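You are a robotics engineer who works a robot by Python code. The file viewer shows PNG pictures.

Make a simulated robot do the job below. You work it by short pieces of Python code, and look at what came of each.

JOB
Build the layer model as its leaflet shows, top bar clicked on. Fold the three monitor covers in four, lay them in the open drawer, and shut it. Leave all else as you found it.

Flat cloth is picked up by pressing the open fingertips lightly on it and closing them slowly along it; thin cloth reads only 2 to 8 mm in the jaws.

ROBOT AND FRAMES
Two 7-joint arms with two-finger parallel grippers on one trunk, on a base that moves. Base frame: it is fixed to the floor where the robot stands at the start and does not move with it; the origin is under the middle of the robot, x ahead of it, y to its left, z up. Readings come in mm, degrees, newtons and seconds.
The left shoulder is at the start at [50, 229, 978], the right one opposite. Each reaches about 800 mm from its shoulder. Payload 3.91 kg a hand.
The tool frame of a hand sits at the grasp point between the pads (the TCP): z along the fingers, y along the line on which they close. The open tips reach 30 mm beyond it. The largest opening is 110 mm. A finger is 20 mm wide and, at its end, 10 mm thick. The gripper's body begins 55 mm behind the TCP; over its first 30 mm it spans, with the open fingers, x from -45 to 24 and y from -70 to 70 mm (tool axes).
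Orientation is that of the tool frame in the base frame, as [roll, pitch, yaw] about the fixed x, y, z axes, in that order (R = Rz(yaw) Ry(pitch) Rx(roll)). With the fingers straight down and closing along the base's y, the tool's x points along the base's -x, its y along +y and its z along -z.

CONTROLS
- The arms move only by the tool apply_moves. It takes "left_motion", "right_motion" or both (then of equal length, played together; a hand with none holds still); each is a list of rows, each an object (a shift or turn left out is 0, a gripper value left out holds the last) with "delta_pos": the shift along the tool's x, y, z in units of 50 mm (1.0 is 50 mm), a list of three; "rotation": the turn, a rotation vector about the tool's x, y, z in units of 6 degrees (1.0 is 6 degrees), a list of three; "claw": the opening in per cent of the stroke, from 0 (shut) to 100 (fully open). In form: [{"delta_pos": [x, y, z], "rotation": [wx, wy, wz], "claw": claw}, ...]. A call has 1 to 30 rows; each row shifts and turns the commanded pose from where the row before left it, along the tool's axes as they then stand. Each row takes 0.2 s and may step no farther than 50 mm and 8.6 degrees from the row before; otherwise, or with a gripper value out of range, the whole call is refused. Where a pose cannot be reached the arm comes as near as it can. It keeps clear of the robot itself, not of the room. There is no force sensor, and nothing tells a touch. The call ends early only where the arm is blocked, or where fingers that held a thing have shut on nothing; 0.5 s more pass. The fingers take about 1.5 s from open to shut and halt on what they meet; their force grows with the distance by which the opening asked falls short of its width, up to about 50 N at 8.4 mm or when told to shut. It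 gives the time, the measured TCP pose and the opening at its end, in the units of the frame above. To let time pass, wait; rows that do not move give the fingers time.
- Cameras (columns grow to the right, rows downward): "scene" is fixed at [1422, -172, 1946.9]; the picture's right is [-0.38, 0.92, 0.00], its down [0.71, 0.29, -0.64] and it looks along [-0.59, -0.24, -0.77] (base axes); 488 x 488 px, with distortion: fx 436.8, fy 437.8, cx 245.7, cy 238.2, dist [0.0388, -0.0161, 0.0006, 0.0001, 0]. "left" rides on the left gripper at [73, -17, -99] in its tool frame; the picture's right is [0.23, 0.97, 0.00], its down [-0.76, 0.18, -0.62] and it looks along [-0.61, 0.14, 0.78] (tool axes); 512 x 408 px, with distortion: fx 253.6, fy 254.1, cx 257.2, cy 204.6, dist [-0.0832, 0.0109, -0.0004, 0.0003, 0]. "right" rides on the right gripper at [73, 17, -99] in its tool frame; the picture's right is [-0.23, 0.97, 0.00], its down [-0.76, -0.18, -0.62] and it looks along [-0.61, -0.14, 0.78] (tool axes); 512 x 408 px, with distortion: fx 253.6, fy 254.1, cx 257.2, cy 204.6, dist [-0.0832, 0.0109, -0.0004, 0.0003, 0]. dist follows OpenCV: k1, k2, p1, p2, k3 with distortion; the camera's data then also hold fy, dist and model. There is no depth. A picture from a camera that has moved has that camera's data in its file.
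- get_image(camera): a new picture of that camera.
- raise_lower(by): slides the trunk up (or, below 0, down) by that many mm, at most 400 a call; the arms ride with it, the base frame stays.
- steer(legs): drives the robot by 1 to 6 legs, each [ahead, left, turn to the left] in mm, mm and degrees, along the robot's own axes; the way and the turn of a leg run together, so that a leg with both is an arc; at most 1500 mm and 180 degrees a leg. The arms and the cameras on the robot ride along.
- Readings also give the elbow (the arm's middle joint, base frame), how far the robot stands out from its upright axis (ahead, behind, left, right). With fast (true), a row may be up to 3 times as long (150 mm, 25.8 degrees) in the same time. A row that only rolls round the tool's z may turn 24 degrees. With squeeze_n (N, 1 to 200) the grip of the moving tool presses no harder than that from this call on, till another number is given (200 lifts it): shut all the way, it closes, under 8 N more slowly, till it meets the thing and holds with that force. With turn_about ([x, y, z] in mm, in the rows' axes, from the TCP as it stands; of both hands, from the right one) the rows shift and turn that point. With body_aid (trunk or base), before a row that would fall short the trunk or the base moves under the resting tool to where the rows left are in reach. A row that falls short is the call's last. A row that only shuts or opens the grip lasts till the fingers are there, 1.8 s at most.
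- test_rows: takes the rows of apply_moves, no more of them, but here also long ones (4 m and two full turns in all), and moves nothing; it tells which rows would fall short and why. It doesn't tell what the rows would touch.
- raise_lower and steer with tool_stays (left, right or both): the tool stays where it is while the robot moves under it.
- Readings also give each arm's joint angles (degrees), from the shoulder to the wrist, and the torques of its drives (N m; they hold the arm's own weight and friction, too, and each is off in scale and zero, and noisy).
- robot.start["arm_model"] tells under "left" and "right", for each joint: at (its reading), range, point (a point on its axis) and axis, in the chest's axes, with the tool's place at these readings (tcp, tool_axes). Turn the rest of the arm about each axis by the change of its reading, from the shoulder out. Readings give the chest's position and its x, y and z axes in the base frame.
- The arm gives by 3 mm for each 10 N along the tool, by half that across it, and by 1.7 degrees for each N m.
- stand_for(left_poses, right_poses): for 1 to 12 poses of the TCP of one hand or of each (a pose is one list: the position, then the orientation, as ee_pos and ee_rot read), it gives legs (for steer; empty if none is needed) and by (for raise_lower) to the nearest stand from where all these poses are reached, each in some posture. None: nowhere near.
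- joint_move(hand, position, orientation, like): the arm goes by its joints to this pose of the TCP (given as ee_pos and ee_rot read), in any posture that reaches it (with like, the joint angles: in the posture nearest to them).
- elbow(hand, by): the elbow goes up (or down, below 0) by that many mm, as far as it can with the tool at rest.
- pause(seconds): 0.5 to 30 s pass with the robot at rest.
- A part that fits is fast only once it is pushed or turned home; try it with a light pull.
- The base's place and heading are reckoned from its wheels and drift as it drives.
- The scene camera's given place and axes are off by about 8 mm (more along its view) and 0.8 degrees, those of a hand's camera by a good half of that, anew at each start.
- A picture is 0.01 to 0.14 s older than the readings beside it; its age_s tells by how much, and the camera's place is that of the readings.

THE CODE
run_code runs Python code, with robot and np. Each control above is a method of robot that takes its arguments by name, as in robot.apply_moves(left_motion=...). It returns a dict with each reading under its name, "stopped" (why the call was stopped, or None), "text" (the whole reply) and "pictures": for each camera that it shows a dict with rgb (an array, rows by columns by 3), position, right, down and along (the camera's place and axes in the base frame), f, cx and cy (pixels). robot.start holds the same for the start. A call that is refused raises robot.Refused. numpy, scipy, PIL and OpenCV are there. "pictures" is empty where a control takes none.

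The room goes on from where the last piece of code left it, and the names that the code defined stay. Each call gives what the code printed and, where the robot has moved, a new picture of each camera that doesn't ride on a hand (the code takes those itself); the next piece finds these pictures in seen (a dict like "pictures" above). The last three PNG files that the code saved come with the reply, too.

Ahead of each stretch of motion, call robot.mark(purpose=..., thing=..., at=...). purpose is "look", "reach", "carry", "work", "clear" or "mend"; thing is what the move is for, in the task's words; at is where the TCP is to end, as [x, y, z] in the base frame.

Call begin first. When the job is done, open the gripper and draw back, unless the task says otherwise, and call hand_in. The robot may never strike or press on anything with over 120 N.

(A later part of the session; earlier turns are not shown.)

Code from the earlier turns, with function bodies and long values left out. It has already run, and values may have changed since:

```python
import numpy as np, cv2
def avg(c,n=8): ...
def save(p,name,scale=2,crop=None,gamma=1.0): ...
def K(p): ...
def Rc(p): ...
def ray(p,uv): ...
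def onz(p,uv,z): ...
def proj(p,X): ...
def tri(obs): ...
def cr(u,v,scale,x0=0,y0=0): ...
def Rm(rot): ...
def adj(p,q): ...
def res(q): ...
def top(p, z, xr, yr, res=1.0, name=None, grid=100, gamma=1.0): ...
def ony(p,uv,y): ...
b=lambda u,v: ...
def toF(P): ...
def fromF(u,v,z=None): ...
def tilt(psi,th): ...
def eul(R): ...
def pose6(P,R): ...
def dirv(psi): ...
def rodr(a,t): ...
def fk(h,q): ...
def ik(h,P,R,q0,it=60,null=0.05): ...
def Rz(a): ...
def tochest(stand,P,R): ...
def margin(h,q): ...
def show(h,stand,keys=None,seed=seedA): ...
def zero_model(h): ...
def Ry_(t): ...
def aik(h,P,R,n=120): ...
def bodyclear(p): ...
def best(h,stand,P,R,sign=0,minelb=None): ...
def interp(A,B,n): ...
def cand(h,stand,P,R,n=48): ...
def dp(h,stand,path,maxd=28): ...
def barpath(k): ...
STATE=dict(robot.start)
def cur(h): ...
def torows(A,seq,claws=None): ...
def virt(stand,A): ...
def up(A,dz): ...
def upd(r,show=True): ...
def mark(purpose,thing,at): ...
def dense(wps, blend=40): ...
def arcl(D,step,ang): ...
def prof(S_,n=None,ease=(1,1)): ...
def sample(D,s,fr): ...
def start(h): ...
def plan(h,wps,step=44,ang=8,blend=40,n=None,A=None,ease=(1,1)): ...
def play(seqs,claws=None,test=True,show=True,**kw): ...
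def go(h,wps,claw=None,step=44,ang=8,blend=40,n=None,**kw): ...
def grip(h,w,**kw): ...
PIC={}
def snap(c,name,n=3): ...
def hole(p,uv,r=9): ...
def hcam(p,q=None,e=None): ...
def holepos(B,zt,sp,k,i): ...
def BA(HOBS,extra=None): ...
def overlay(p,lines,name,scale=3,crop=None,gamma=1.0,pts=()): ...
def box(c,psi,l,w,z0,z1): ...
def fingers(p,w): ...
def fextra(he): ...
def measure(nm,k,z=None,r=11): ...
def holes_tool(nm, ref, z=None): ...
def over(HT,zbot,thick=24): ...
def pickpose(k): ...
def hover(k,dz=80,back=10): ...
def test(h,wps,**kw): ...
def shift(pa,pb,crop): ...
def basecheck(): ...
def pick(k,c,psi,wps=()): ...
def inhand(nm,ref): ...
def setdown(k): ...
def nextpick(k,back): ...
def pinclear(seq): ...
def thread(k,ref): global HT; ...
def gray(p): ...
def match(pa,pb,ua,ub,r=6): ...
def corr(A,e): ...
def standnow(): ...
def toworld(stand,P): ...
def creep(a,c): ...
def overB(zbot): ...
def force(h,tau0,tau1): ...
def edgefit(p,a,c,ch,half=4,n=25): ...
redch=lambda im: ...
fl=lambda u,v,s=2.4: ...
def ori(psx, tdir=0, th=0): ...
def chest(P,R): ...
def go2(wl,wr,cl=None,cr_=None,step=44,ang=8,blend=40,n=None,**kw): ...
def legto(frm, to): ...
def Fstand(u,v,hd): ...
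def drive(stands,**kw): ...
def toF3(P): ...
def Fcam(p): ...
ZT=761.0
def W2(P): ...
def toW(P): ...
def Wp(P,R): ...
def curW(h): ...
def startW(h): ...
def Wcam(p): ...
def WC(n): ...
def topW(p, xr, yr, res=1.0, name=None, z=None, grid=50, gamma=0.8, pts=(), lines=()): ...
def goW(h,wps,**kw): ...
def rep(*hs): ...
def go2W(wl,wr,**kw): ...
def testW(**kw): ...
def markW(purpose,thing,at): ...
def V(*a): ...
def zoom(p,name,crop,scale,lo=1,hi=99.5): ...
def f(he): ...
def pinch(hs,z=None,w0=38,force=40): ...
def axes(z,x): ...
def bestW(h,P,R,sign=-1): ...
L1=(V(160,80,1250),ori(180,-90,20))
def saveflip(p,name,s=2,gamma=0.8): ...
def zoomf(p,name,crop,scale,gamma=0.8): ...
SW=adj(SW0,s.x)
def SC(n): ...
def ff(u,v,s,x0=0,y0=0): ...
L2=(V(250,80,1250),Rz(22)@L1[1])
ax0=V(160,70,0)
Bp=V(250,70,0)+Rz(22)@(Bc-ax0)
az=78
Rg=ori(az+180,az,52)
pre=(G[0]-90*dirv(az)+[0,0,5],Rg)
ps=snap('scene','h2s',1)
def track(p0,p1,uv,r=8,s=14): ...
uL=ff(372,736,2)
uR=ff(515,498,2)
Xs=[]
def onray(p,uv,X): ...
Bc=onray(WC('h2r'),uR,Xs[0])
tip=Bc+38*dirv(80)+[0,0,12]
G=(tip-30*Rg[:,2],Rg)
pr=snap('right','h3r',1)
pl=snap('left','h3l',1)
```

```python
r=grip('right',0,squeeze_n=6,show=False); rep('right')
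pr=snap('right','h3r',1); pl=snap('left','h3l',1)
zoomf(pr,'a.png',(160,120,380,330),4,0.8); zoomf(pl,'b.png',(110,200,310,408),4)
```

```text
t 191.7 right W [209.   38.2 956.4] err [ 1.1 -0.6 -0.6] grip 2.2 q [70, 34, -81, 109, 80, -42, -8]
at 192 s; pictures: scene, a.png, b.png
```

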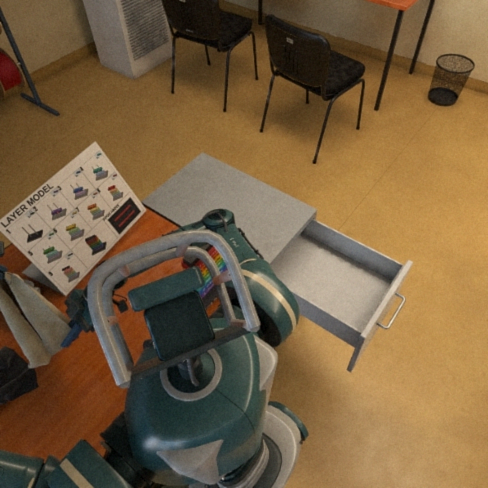

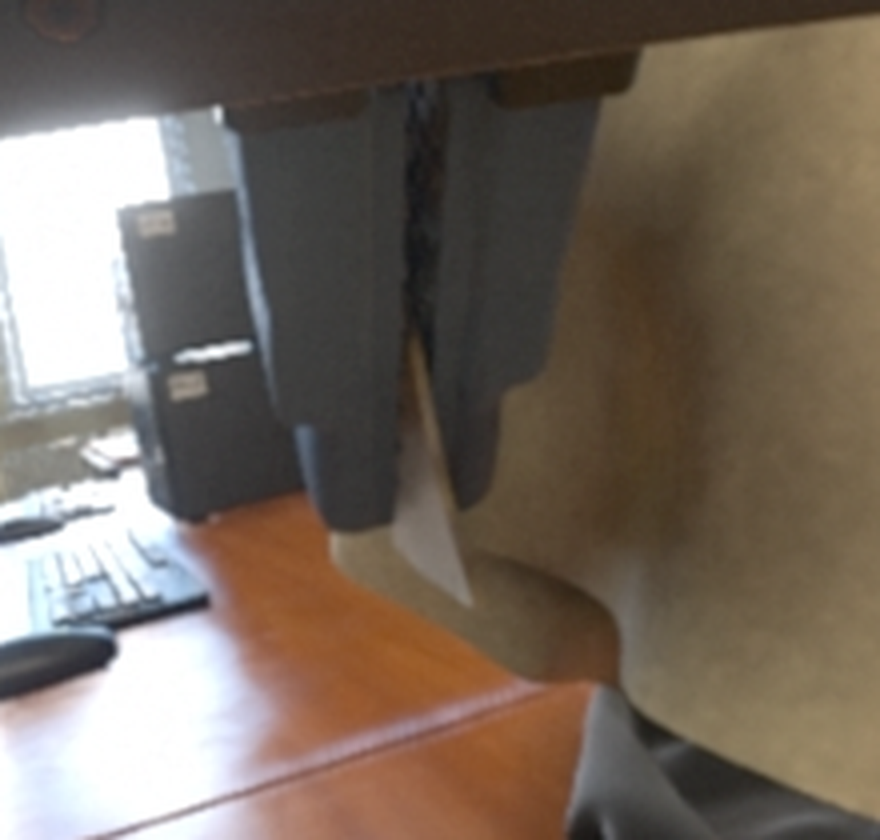

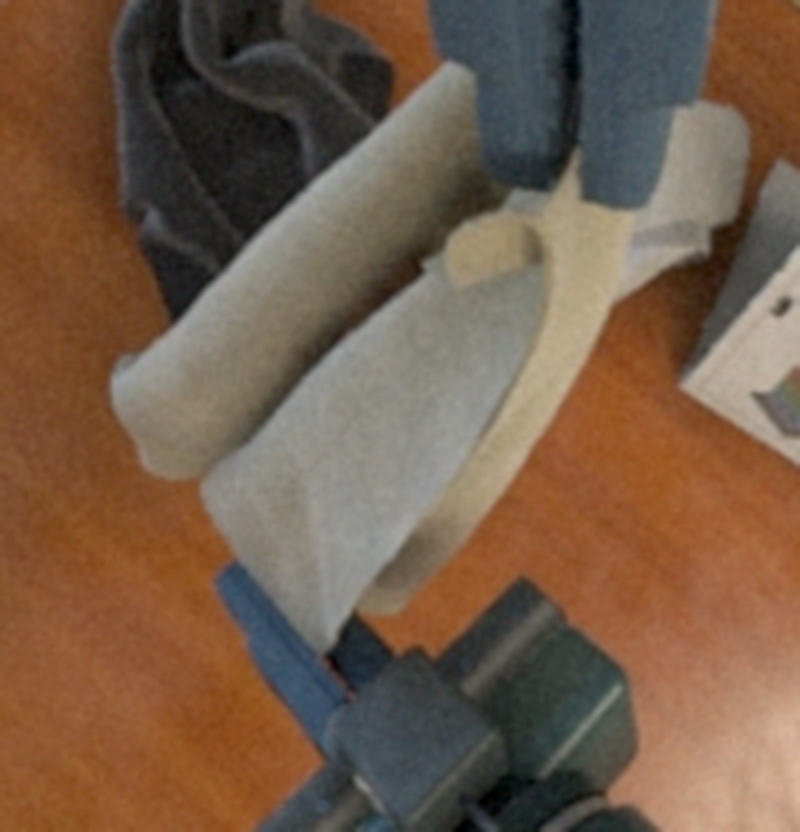

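```python
def tipW(h): P,R=startW(h); return P+30*R[:,2]
def fromtip(T,R): return (np.array(T,float)-30*R[:,2],R)
RL=ori(180,-90,10); RR=ori(-90,-90,12)
Ls=fromtip((170,180,1135),RL); Rs=fromtip((170,-92,1125),RR)
Rm_=fromtip((195,-50,1020),ori(-96,90,22)); Lm_=fromtip((215,135,1185),ori(191,-80,15))
print(np.linalg.norm(tipW('left')-tipW('right')),testW(left=[Lm_,Ls],right=[Rm_,Rs]),bestW('left',*Ls),bestW('right',*Rs))
markW('work','beige monitor cover',Rs[0])
go2W([Lm_,Ls],[Rm_,Rs],blend=80,n=12,squeeze_n=10)
robot.pause(seconds=1.5)
pr=snap('right','h4r',1); pl=snap('left','h4l',1); ps=snap('scene','h4s',1)
saveflip(pr,'a.png',2,0.8); saveflip(pl,'b.png'); zoom(ps,'c.png',(0,230,200,488),4)
```

```text
286.35448071674347 every row is in reach (28, [140, 47, -116, 105, 130, -87, 52]) (26, [142, 16, -120, 96, 133, -89, -29])
t 194.6 left W [ 170.9  184.5 1164. ] err [ 0.9 -0.7 -0.5] grip 2.6 q [109, 49, -76, 105, 116, -105, 64]
t 194.6 right W [ 170.   -85.8 1154.8] err [ 0.  -0.1  0.5] grip 2.2 q [120, 22, -92, 95, 116, -108, -16]
at 197 s; pictures: scene, a.png, b.png, c.png
```

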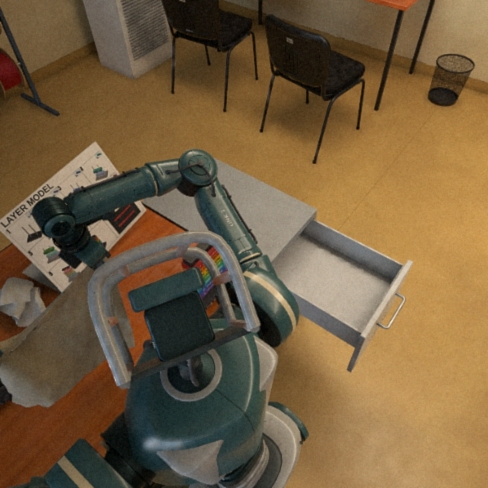

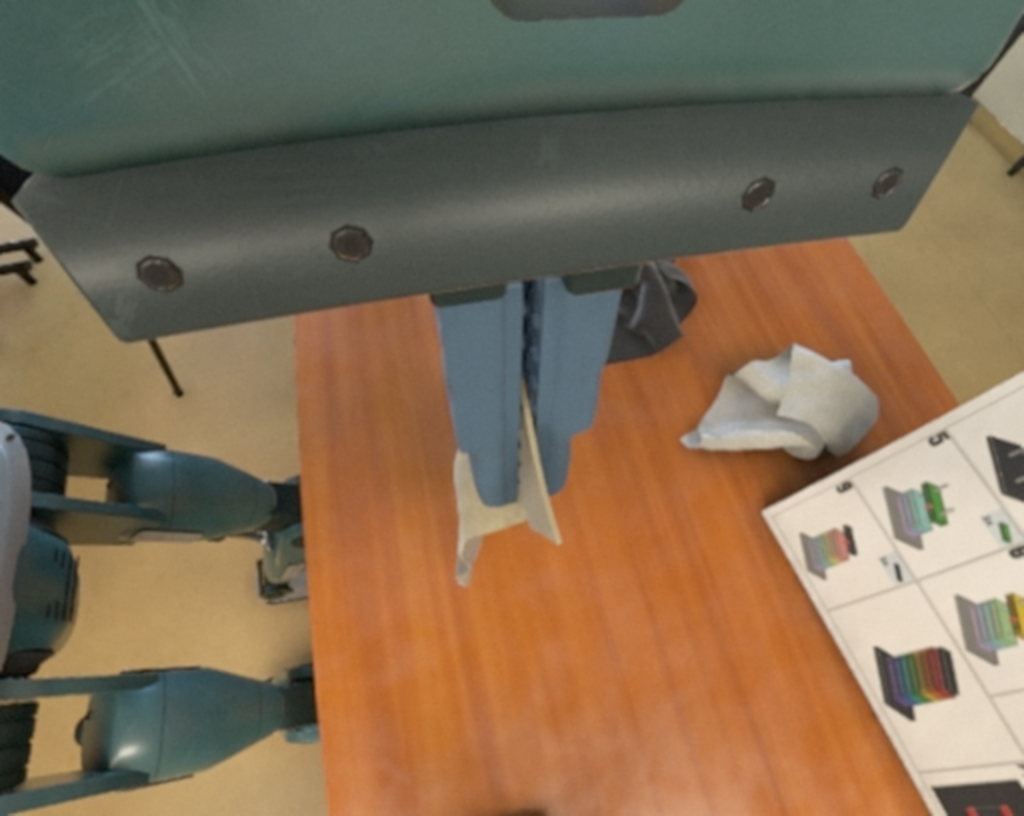

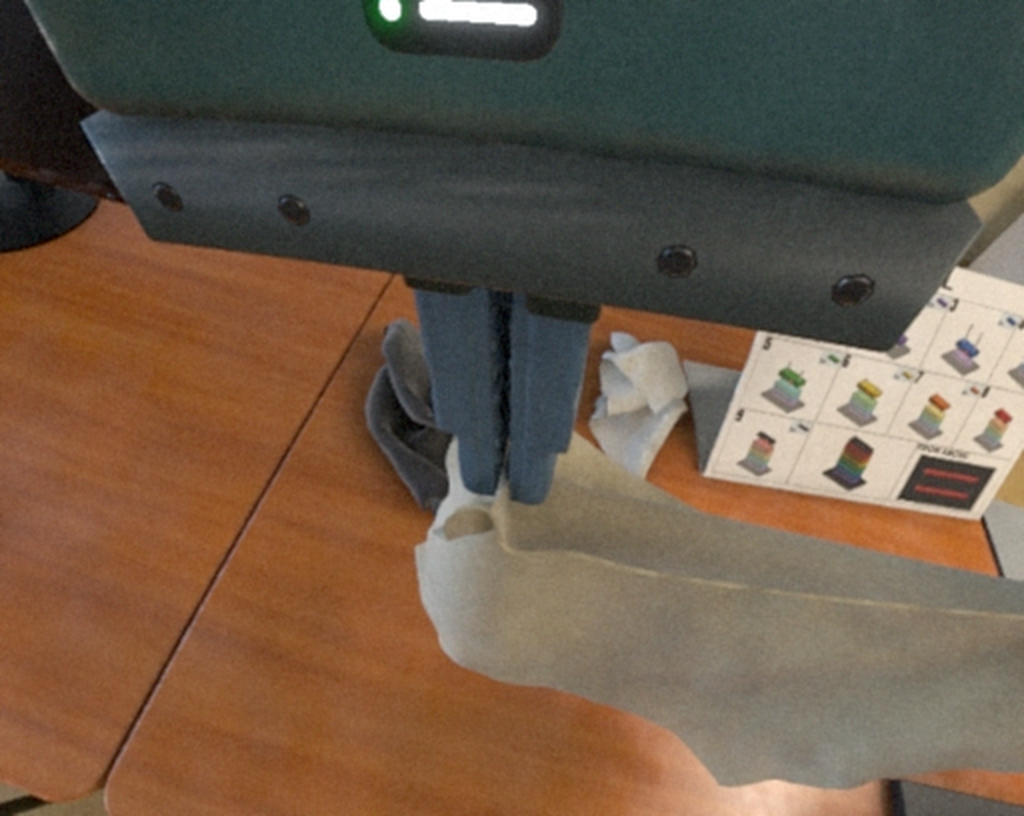

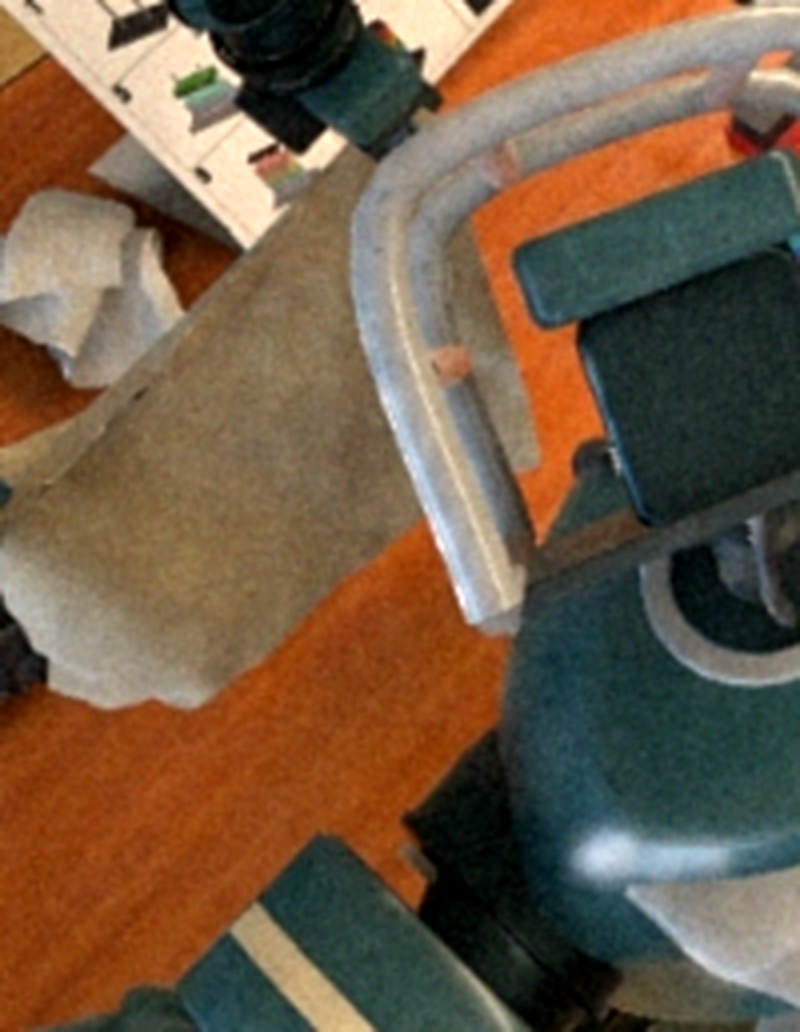

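```python
print('bottom right',tri([(WC('h4r'),ff(465,587,2)),(SW,cr(540,465,4,0,230))]))
print('corner B',tri([(WC('h4r'),ff(562,545,2)),(SW,cr(430,115,4,0,230))]))
print('bottom left',tri([(WC('h4l'),ff(440,650,2)),(SW,cr(200,708,4,0,230))]),tri([(WC('h4l'),ff(416,545,2)),(SW,cr(47,688,4,0,230))]))
print('bottom mid',tri([(WC('h4l'),ff(720,785,2)),(SW,cr(430,520,4,0,230))]))
def onx(p,uv,x): d=ray(p,uv); return p['position']+d*(x-p['position'][0])/d[0]
for q in [(510,550),(600,562),(700,580),(850,598),(1020,615)]: print('top edge',onx(WC('h4l'),ff(*q,2),155),onx(WC('h4l'),ff(*q,2),165))
for q in [(572,432),(690,510),(850,545),(1020,582)]: print('bulge',onx(WC('h4l'),ff(*q,2),200))
zoomf(PIC['h4l'],'a.png',(190,190,512,408),3.5)
```

```text
bottom right (array([146.9, -74.7, 784.4]), [array([-0.3,  0.9]), array([ 0.6, -0.1])])
corner B (array([ 178.4, -114. , 1133.1]), [array([-2.4,  4.6]), array([ 1.2, -0. ])])
bottom left (array([172.5, 180.6, 838.3]), [array([-1.4, -0.5]), array([-0.8,  0.8])]) (array([232.6, 224.5, 881. ]), [array([0.4, 0.3]), array([ 0.3, -0.2])])
bottom mid (array([114.7,  13.2, 927. ]), [array([11.1, -6.4]), array([ 0.2, -6.3])])
top edge [ 155.   172.1 1115.9] [ 165.   170.  1091.2]
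top edge [ 155.   146.5 1126.1] [ 165.   140.1 1103.2]
top edge [ 155.   118.7 1133. ] [ 165.   107.8 1111.2]
top edge [ 155.    82.  1147.1] [ 165.    65.  1127.7]
top edge [ 155.    43.7 1162.6] [ 165.    20.4 1145.7]
bulge [ 200.   161.3 1122.7]
bulge [ 200.   104.4 1095.2]
bulge [ 200.    39.8 1103.2]
bulge [ 200.   -32.8 1111.5]
at 197 s; pictures: a.png
```

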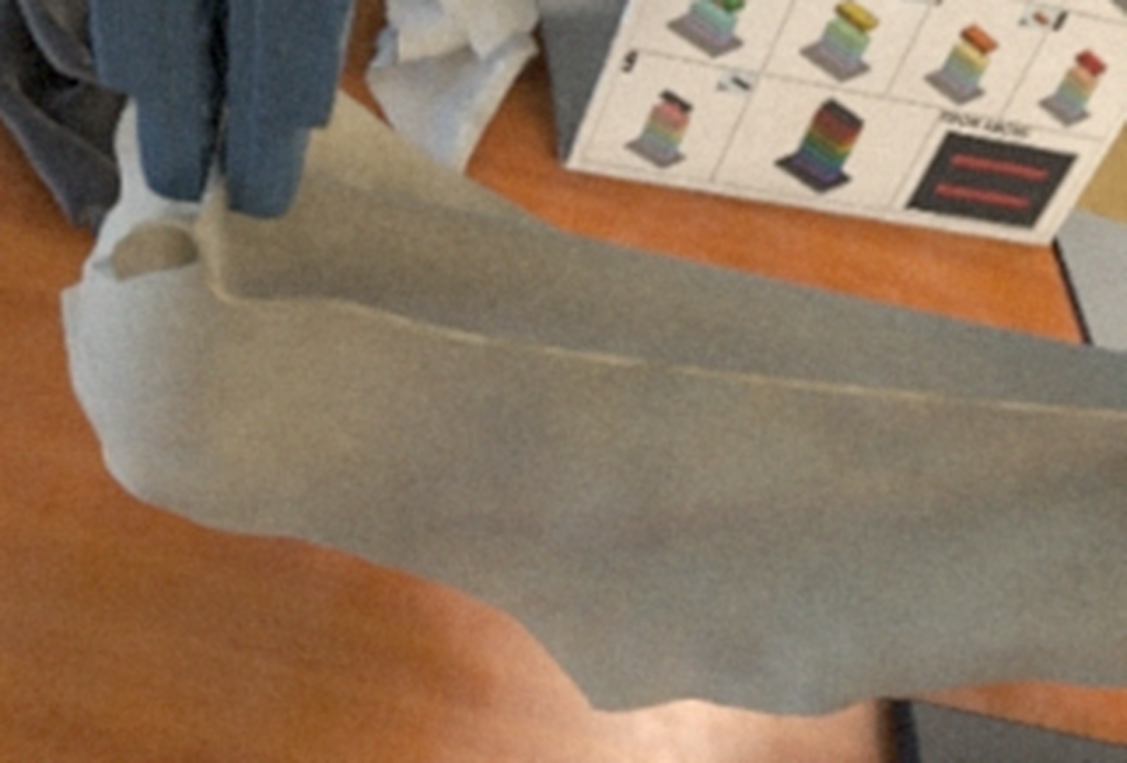

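```python
def pair(x,yl,h,w=272,pl=0,pr=0,RLb=None,RRb=None,dz=-8,dx=0):
    RLb=RL if RLb is None else RLb; RRb=RR if RRb is None else RRb
    pit=lambda a:rodr(V(0,-1,0),np.radians(a))
    return fromtip((x,yl,ZT+h),pit(pl)@RLb),fromtip((x+dx,yl-w,ZT+h+dz),pit(pr)@RRb)
def go_pairs(prs,**kw): return go2W([a for a,b_ in prs],[b_ for a,b_ in prs],**kw)
def test_pairs(prs): return testW(left=[a for a,b_ in prs],right=[b_ for a,b_ in prs])
P1=[pair(345,80,385,pl=12,pr=12)]
P2=[pair(335,80,345,pl=12,pr=10),pair(220,80,265,pl=8,pr=5),pair(45,80,205)]
print(test_pairs(P1+P2))
markW('work','beige monitor cover',P2[-1][1][0])
go_pairs(P1,n=11)
go_pairs(P2,step=28,blend=60)
def look(tag,zl=2,zr=2):
    pr=snap('right',tag+'r',2); pl=snap('left',tag+'l',2); ps=snap('scene',tag+'s',2)
    saveflip(pr,'a.png',zr,0.8); saveflip(pl,'b.png',zl); zoom(ps,'c.png',(0,230,200,488),4)
look('f1')
```

```text
every row is in reach
t 199.3 left W [ 339.6   85.1 1173.6] err [ 0.7 -0.2 -1.3] grip 2.6 q [108, 20, -81, 66, 98, -95, 48]
t 199.3 right W [ 339.6 -185.9 1166.3] err [ 0.7 -0.1 -0.4] grip 2.2 q [120, 23, -105, 68, 99, -98, -48]
t 202.9 left W [ 45.   85.3 994.2] err [ 0.   0.1 -1.3] grip 2.6 q [95, 42, -87, 139, 96, -82, 98]
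t 202.9 right W [  45.6 -186.1  986.8] err [ 0.6 -0.3 -0.5] grip 2.2 q [116, 45, -111, 141, 101, -87, 0]
at 203 s; pictures: scene, a.png, b.png, c.png
```

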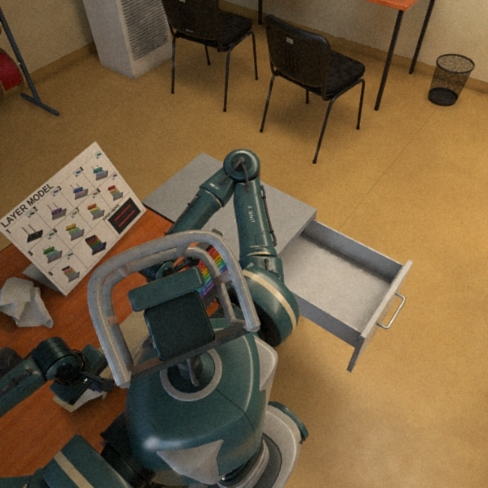

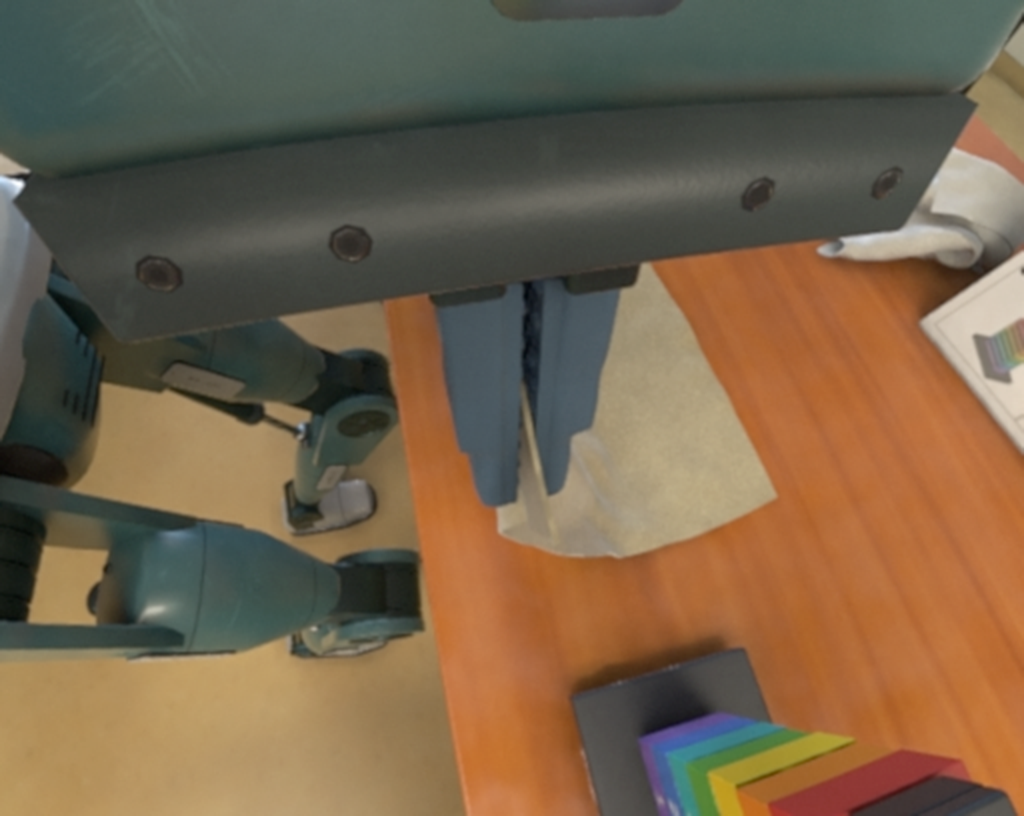

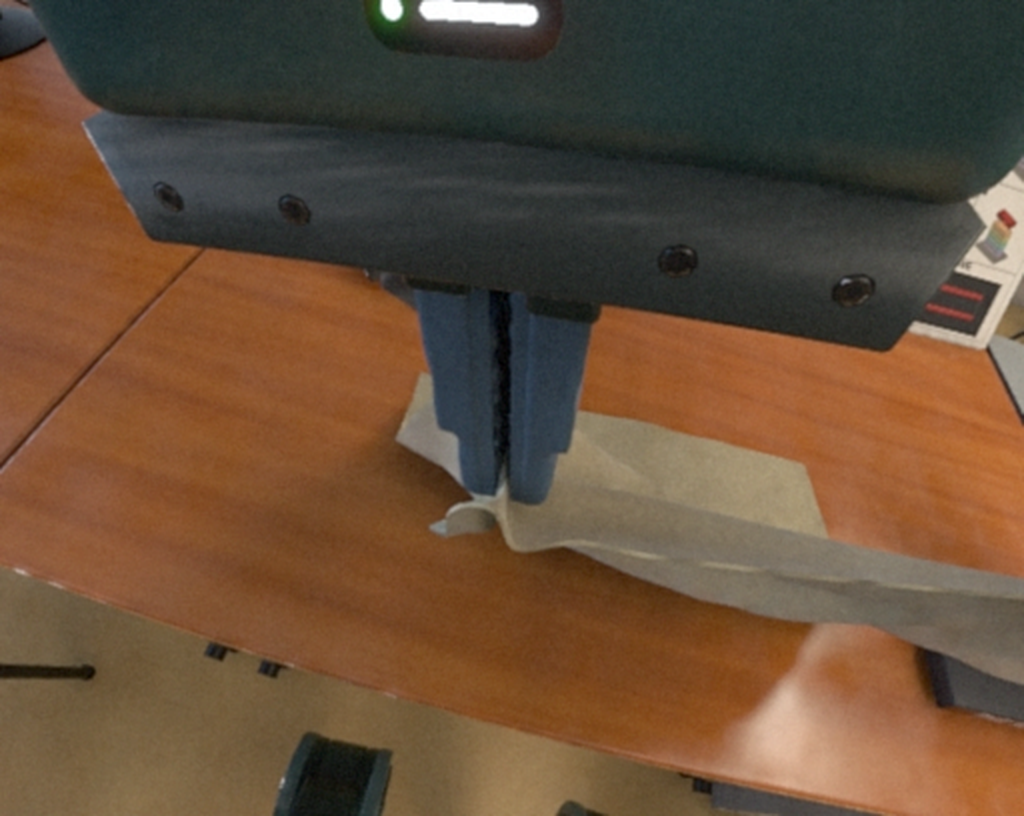

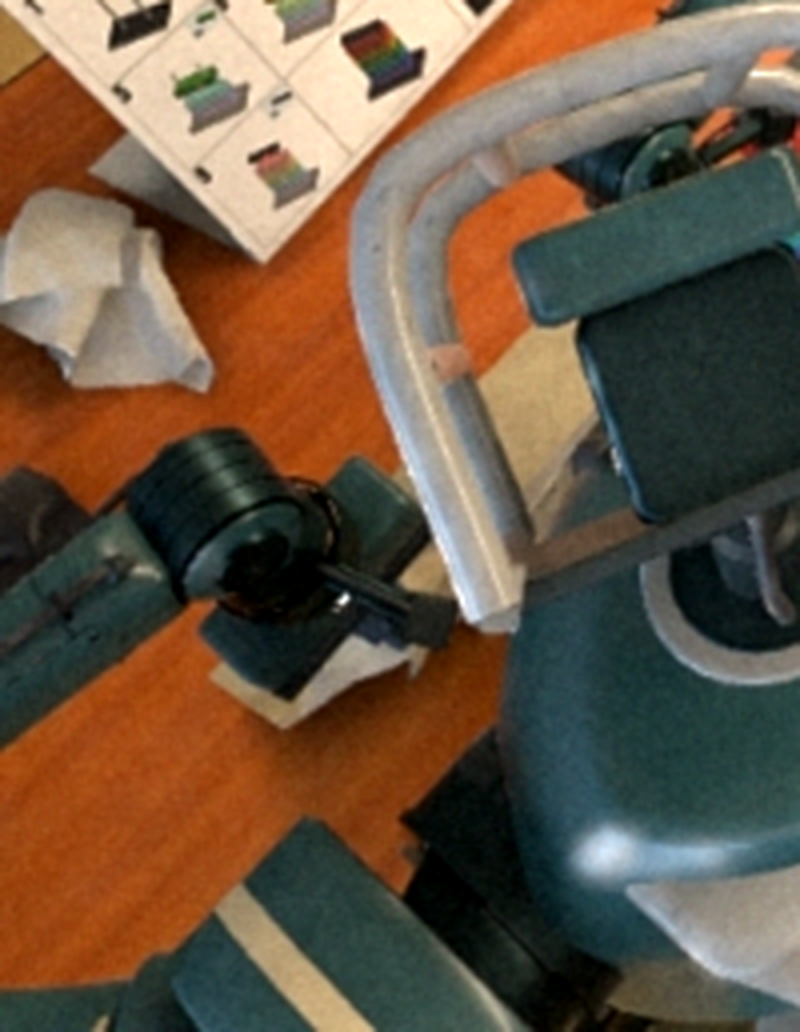

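```python
ZC=764
print('far right',onz(WC('f1r'),ff(777,496,2),ZC),onz(WC('f1l'),ff(805,465,2),ZC),'far left',onz(WC('f1l'),ff(422,373,2),ZC),onz(SW,cr(210,675,4,0,230),ZC))
print('left kink',tri([(WC('f1l'),ff(396,440,2)),(SW,cr(283,730,4,0,230))]))
topW(WC('f1l'),(0,330),(-260,220),0.45,'a.png',z=ZC); topW(WC('f1r'),(0,330),(-260,220),0.45,'b.png',z=ZC);
```

```text
far right [ 250.8 -184.8  764. ] [ 252.6 -181.5  764. ] far left [230.1 162.3 764. ] [227.1 159.6 764. ]
left kink (array([147.7, 154.7, 786.1]), [array([ 0.3, -0.5]), array([-0.2, -0.3])])
at 203 s; pictures: a.png, b.png
```

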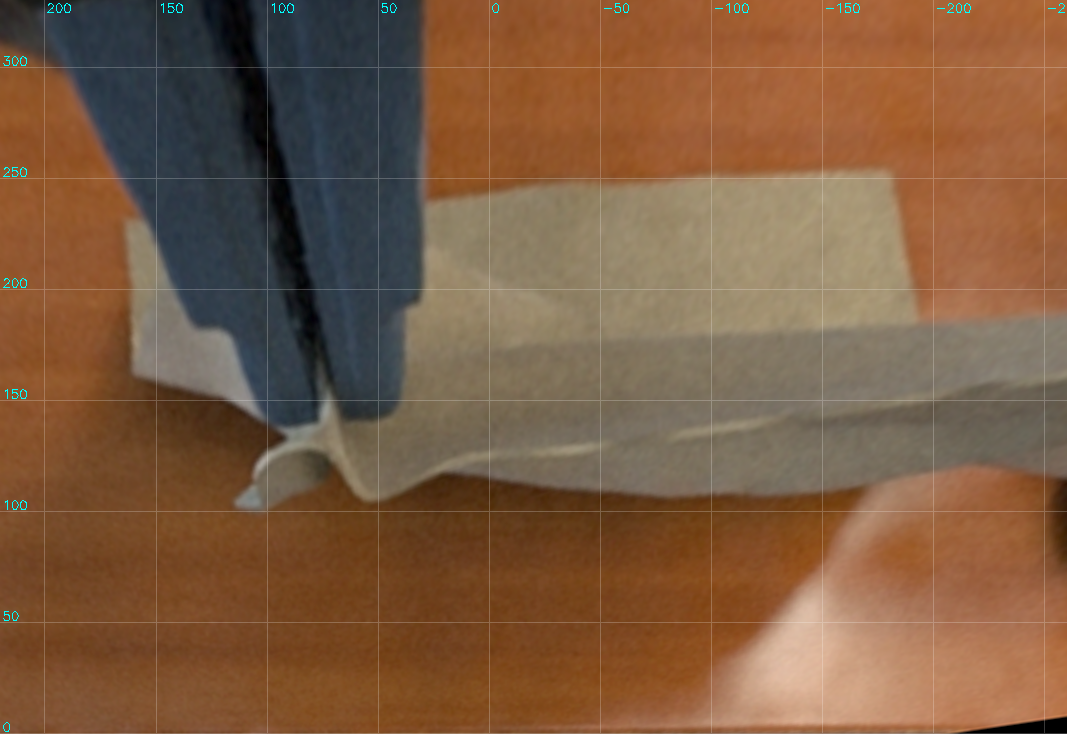

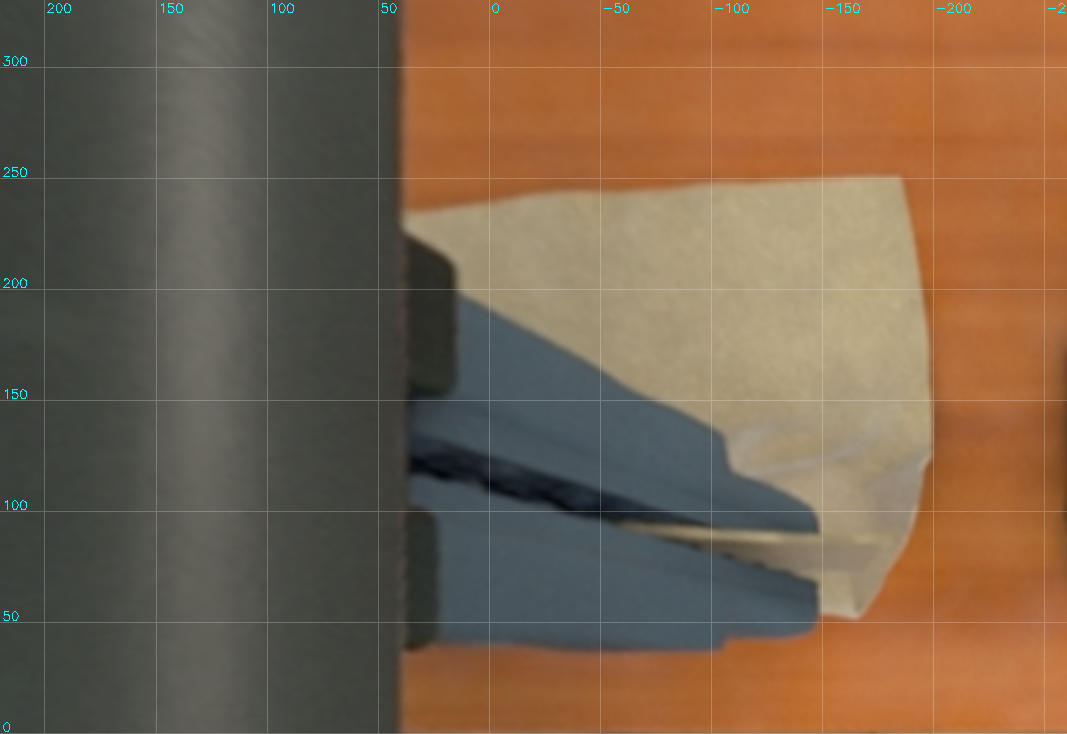

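```python
def pit(a): return rodr(V(0,-1,0),np.radians(a))
def pr2(L,R_,pl,pr,RLb=None,RRb=None):
    RLb=RL if RLb is None else RLb; RRb=RR if RRb is None else RRb
    return fromtip((L[0],L[1],ZT+L[2]),pit(pl)@RLb),fromtip((R_[0],R_[1],ZT+R_[2]),pit(pr)@RRb)
RL2=ori(183,-90,3)
FP=[pr2((55,88,150),(70,-183,152),-8,-6),pr2((115,93,122),(135,-177,128),-22,-18,RL2),pr2((168,96,75),(192,-173,80),-33,-30,RL2),pr2((200,98,24),(228,-170,24),-40,-40,RL2)]
print(test_pairs(FP))
go_pairs(FP,step=30,blend=30)
look('f2')
```

```text
every row is in reach
t 206.1 left W [219.5  99.1 807. ] err [ 0.2 -0.5 -0.9] grip 2.6 q [72, 13, -97, 50, 110, -100, 42]
t 206.1 right W [ 247.2 -164.1  807.5] err [ 0.4 -0.4  0. ] grip 2.2 q [77, 5, -115, 36, 112, -105, -66]
at 206 s; pictures: scene, a.png, b.png, c.png
```

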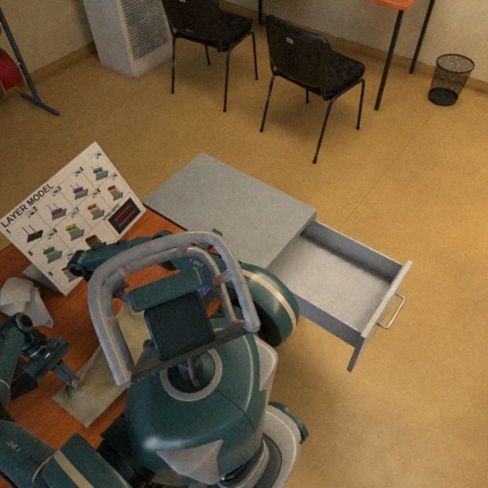

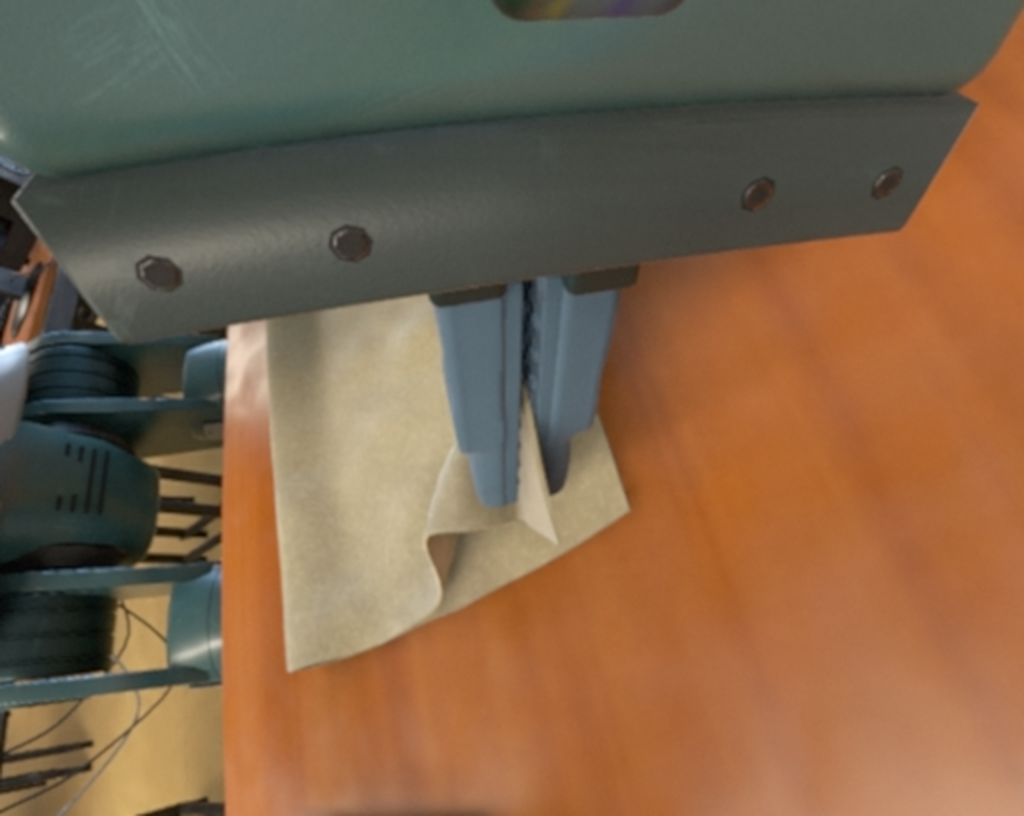

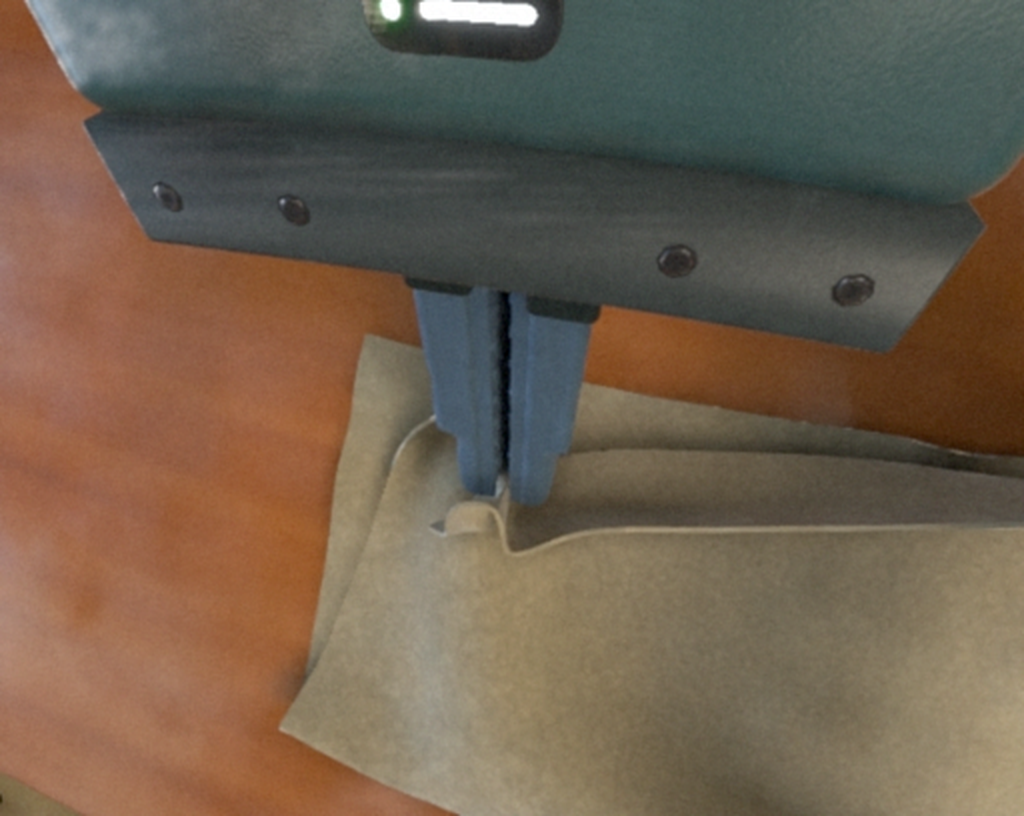

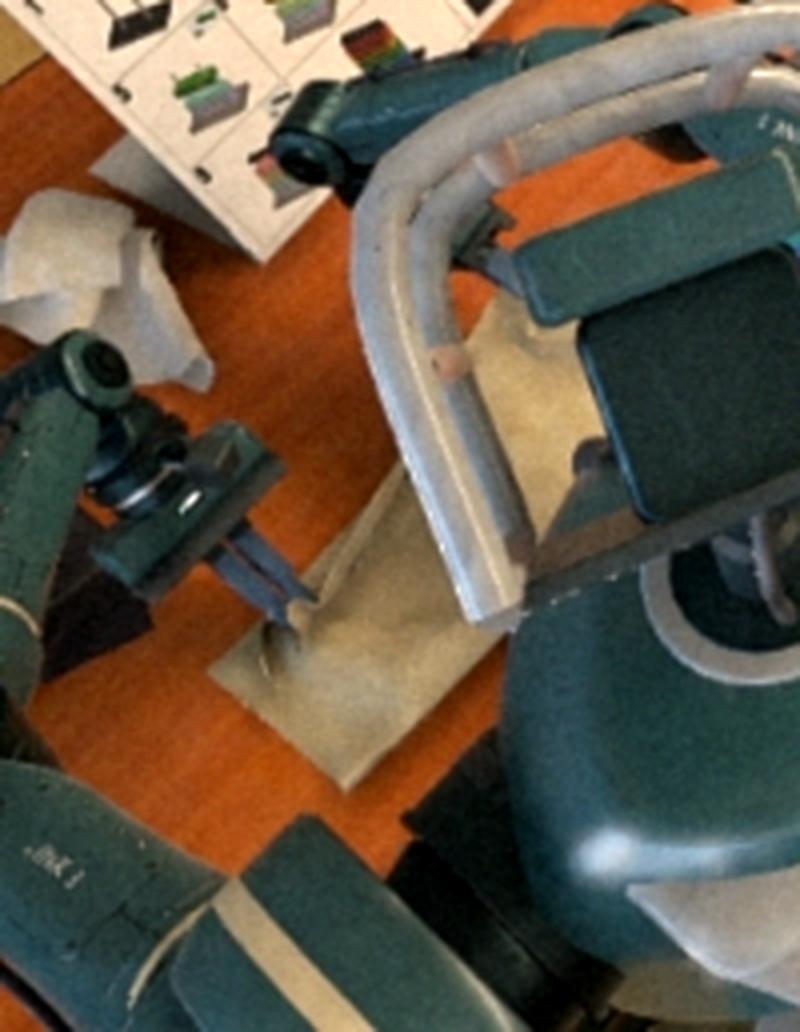

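```python
print('right: far',onz(WC('f2r'),ff(631,510,2),ZC),'fold',onz(WC('f2r'),ff(289,672,2),ZC+4))
print('left: far',onz(WC('f2l'),ff(365,334,2),ZC),'fold',onz(WC('f2l'),ff(280,728,2),ZC+4))
topW(WC('f2l'),(0,300),(-240,220),0.45,'a.png',z=ZC+3); topW(WC('f2r'),(0,300),(-240,220),0.45,'b.png',z=ZC+3);
```

```text
right: far [ 251.  -187.5  764. ] fold [  79.1 -204.8  768. ]
left: far [229.8 160.6 764. ] fold [ 80.9 158.4 768. ]
at 206 s; pictures: a.png, b.png
```

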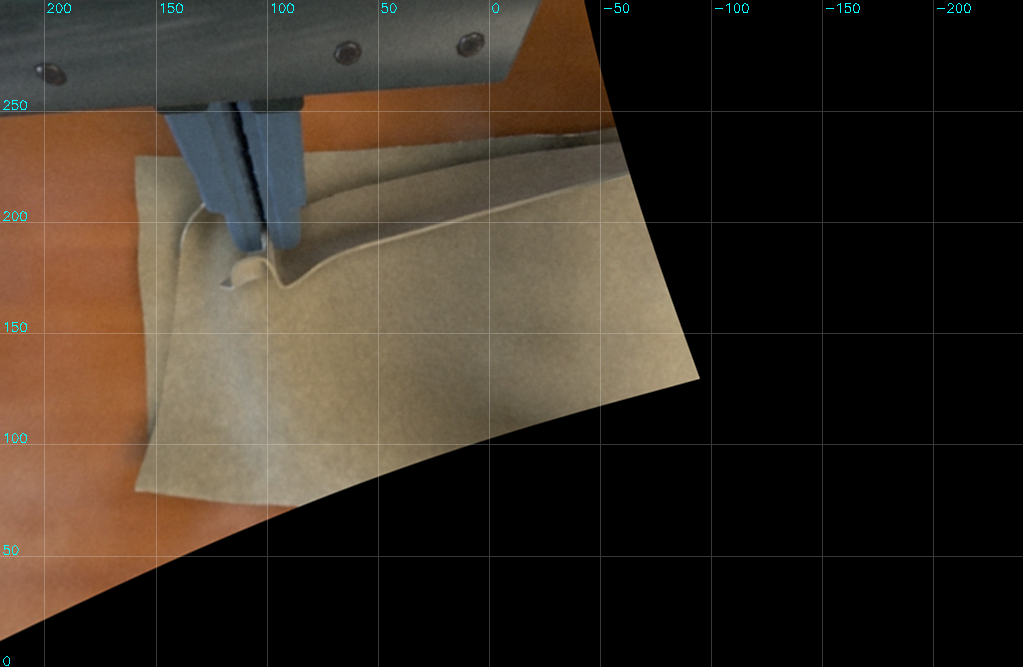

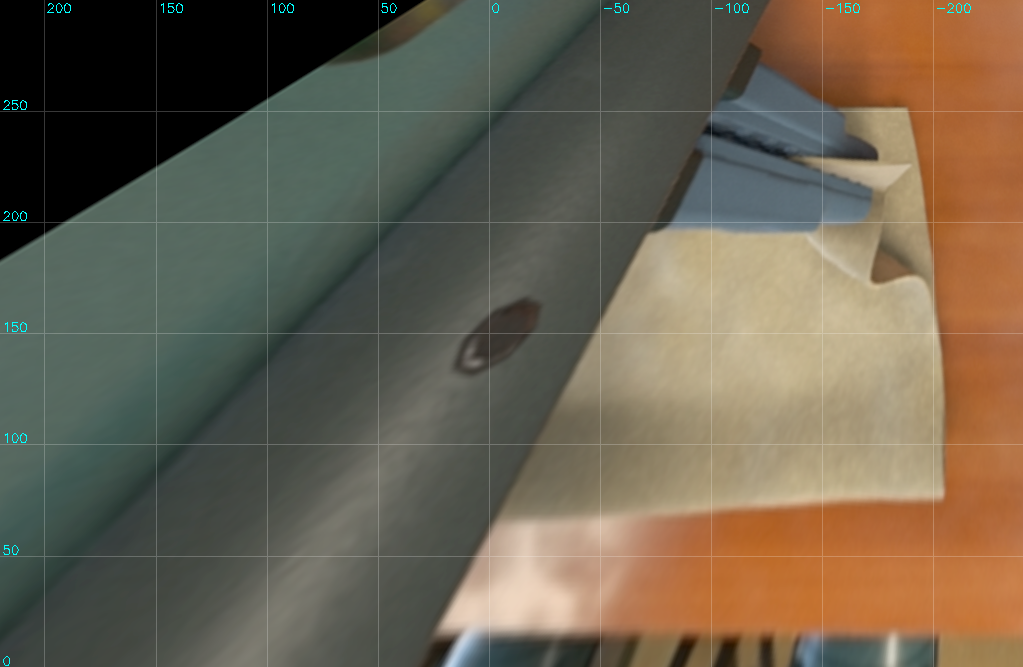

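```python
markW('mend','beige monitor cover',[190,98,807])
BK=[pr2((150,96,85),(180,-173,88),-33,-30,RL2),pr2((85,94,135),(110,-176,138),-22,-18,RL2),pr2((40,94,135),(62,-177,145),-14,-10,RL2)]
FP=[pr2((70,96,108),(105,-175,132),-24,-18,RL2),pr2((135,97,70),(180,-172,88),-36,-30,RL2),pr2((172,98,22),(226,-170,24),-44,-40,RL2)]
print(test_pairs(BK+FP))
go_pairs(BK+FP,step=30,blend=[0,30,30,10,30,30,0])
look('f3')
print('right: far',onz(WC('f3r'),track(PIC['f2r'],PIC['f3r'],ff(631,510,2))[0],ZC))
topW(WC('f3l'),(0,300),(-240,220),0.45,'c.png',z=ZC+3);
```

```text
every row is in reach
t 210.1 left W [193.   98.1 806.8] err [ 0.2 -1.4  2.2] grip 2.6 q [71, 15, -98, 56, 114, -101, 45]
t 210.1 right W [ 245.  -163.4  807.4] err [ 0.2  0.3 -0.1] grip 2.2 q [78, 6, -116, 37, 114, -105, -65]
right: far [ 251.  -187.6  764. ]
at 210 s; pictures: scene, a.png, b.png, c.png
```

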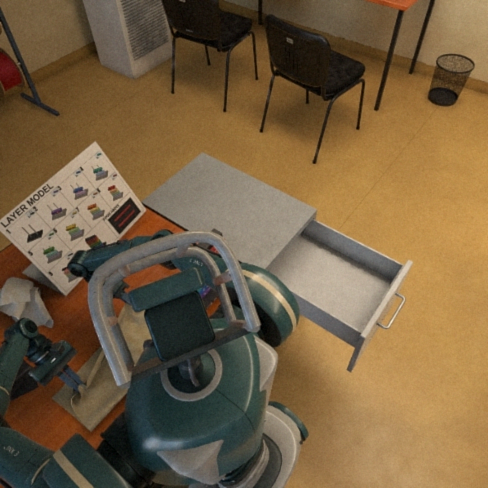

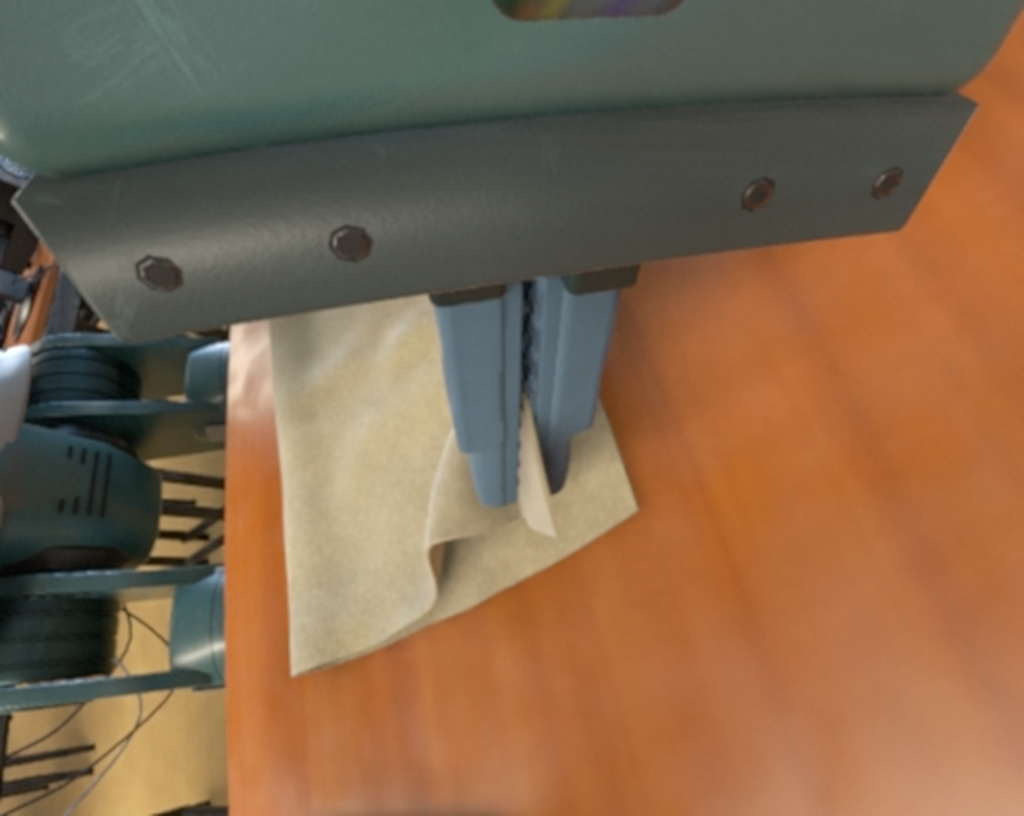

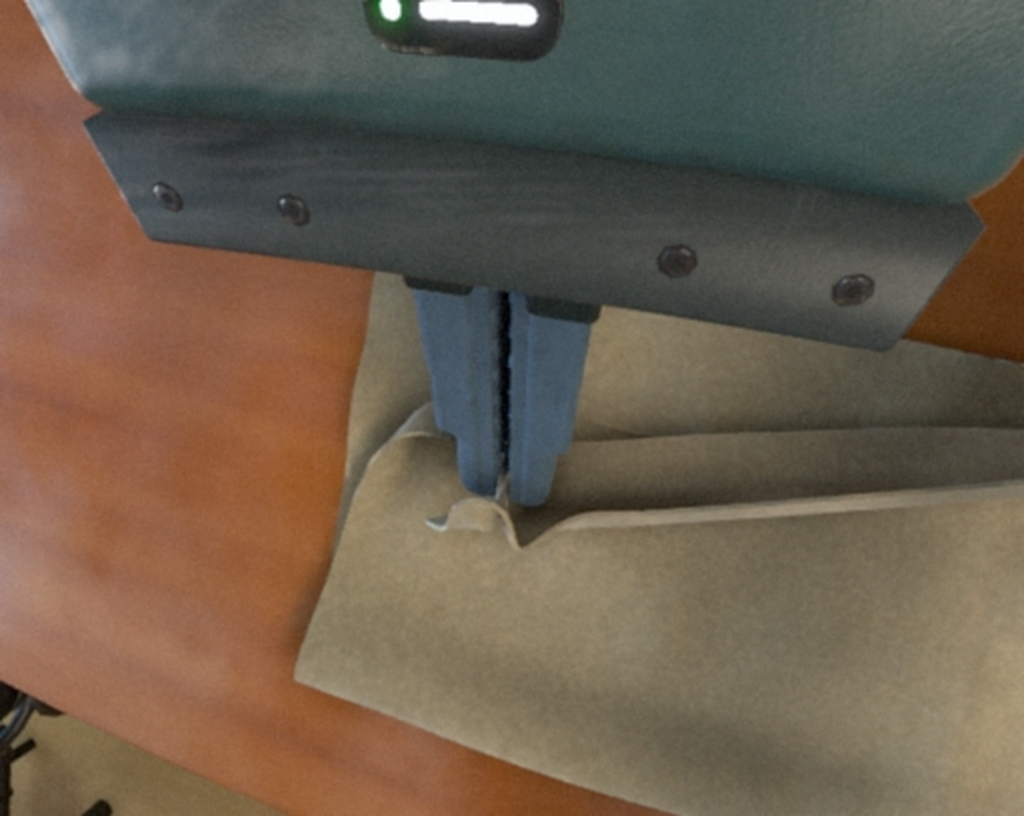

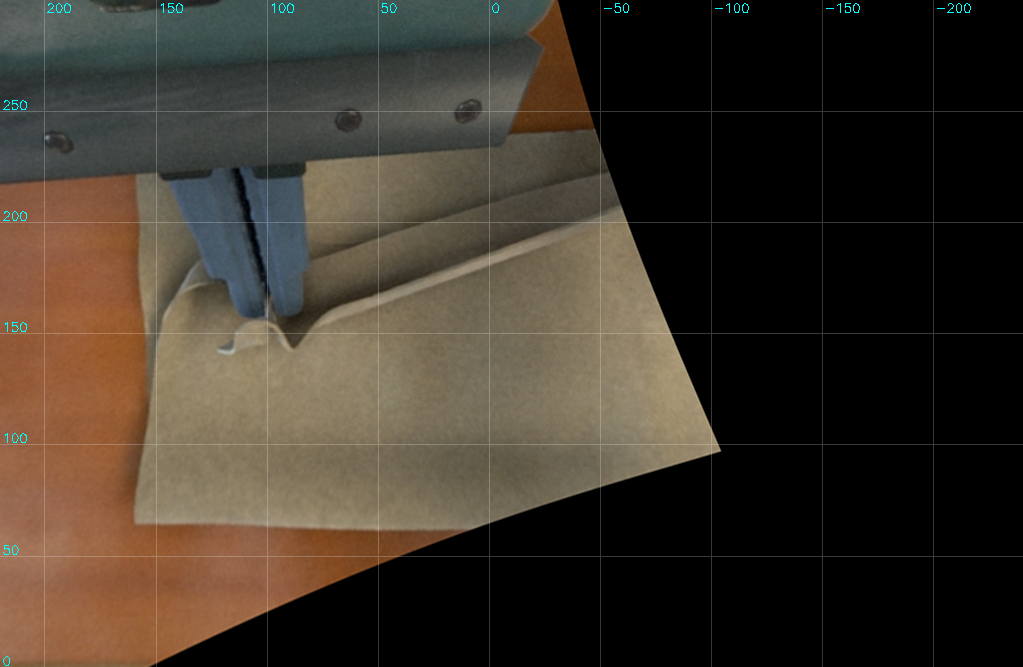

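```python
markW('clear','beige monitor cover',[230,150,950])
Lp,Rp=startW('left'),startW('right')
play({'left':[Wp(Lp[0]+[0,3,1],Lp[1]),Wp(Lp[0]+[0,8,2],Lp[1]),Wp(Lp[0]+[2,12,4],Lp[1])],'right':[Wp(*Rp)]*3},{'left':[25,45,50],'right':[22,22,22]},test=False,show=False)
look('f4'); save(PIC['f4l'],'c.png',1)
go2W([(Lp[0]+[40,15,30],Lp[1]),(V(190,150,960),ori(180,180,22))],[(Rp[0]+[25,-5,35],Rp[1]),(V(200,-150,980),ori(-90,-90,12))],cl=58,cr_=58,step=35)
look('f5'); topW(WC('f5l'),(0,300),(-240,220),0.45,'c.png',z=ZC+3);
```

```text
t 213.3 left W [190.2 149.9 958.9] err [ 0.2 -0.1 -1.1] grip 58.5 q [92, 36, -96, 94, 110, -97, 58]
t 213.3 right W [ 200.7 -150.9  979.9] err [ 0.7 -0.9 -0.1] grip 58.1 q [112, 30, -114, 106, 101, -85, -20]
at 213 s; pictures: scene, a.png, b.png, c.png
```

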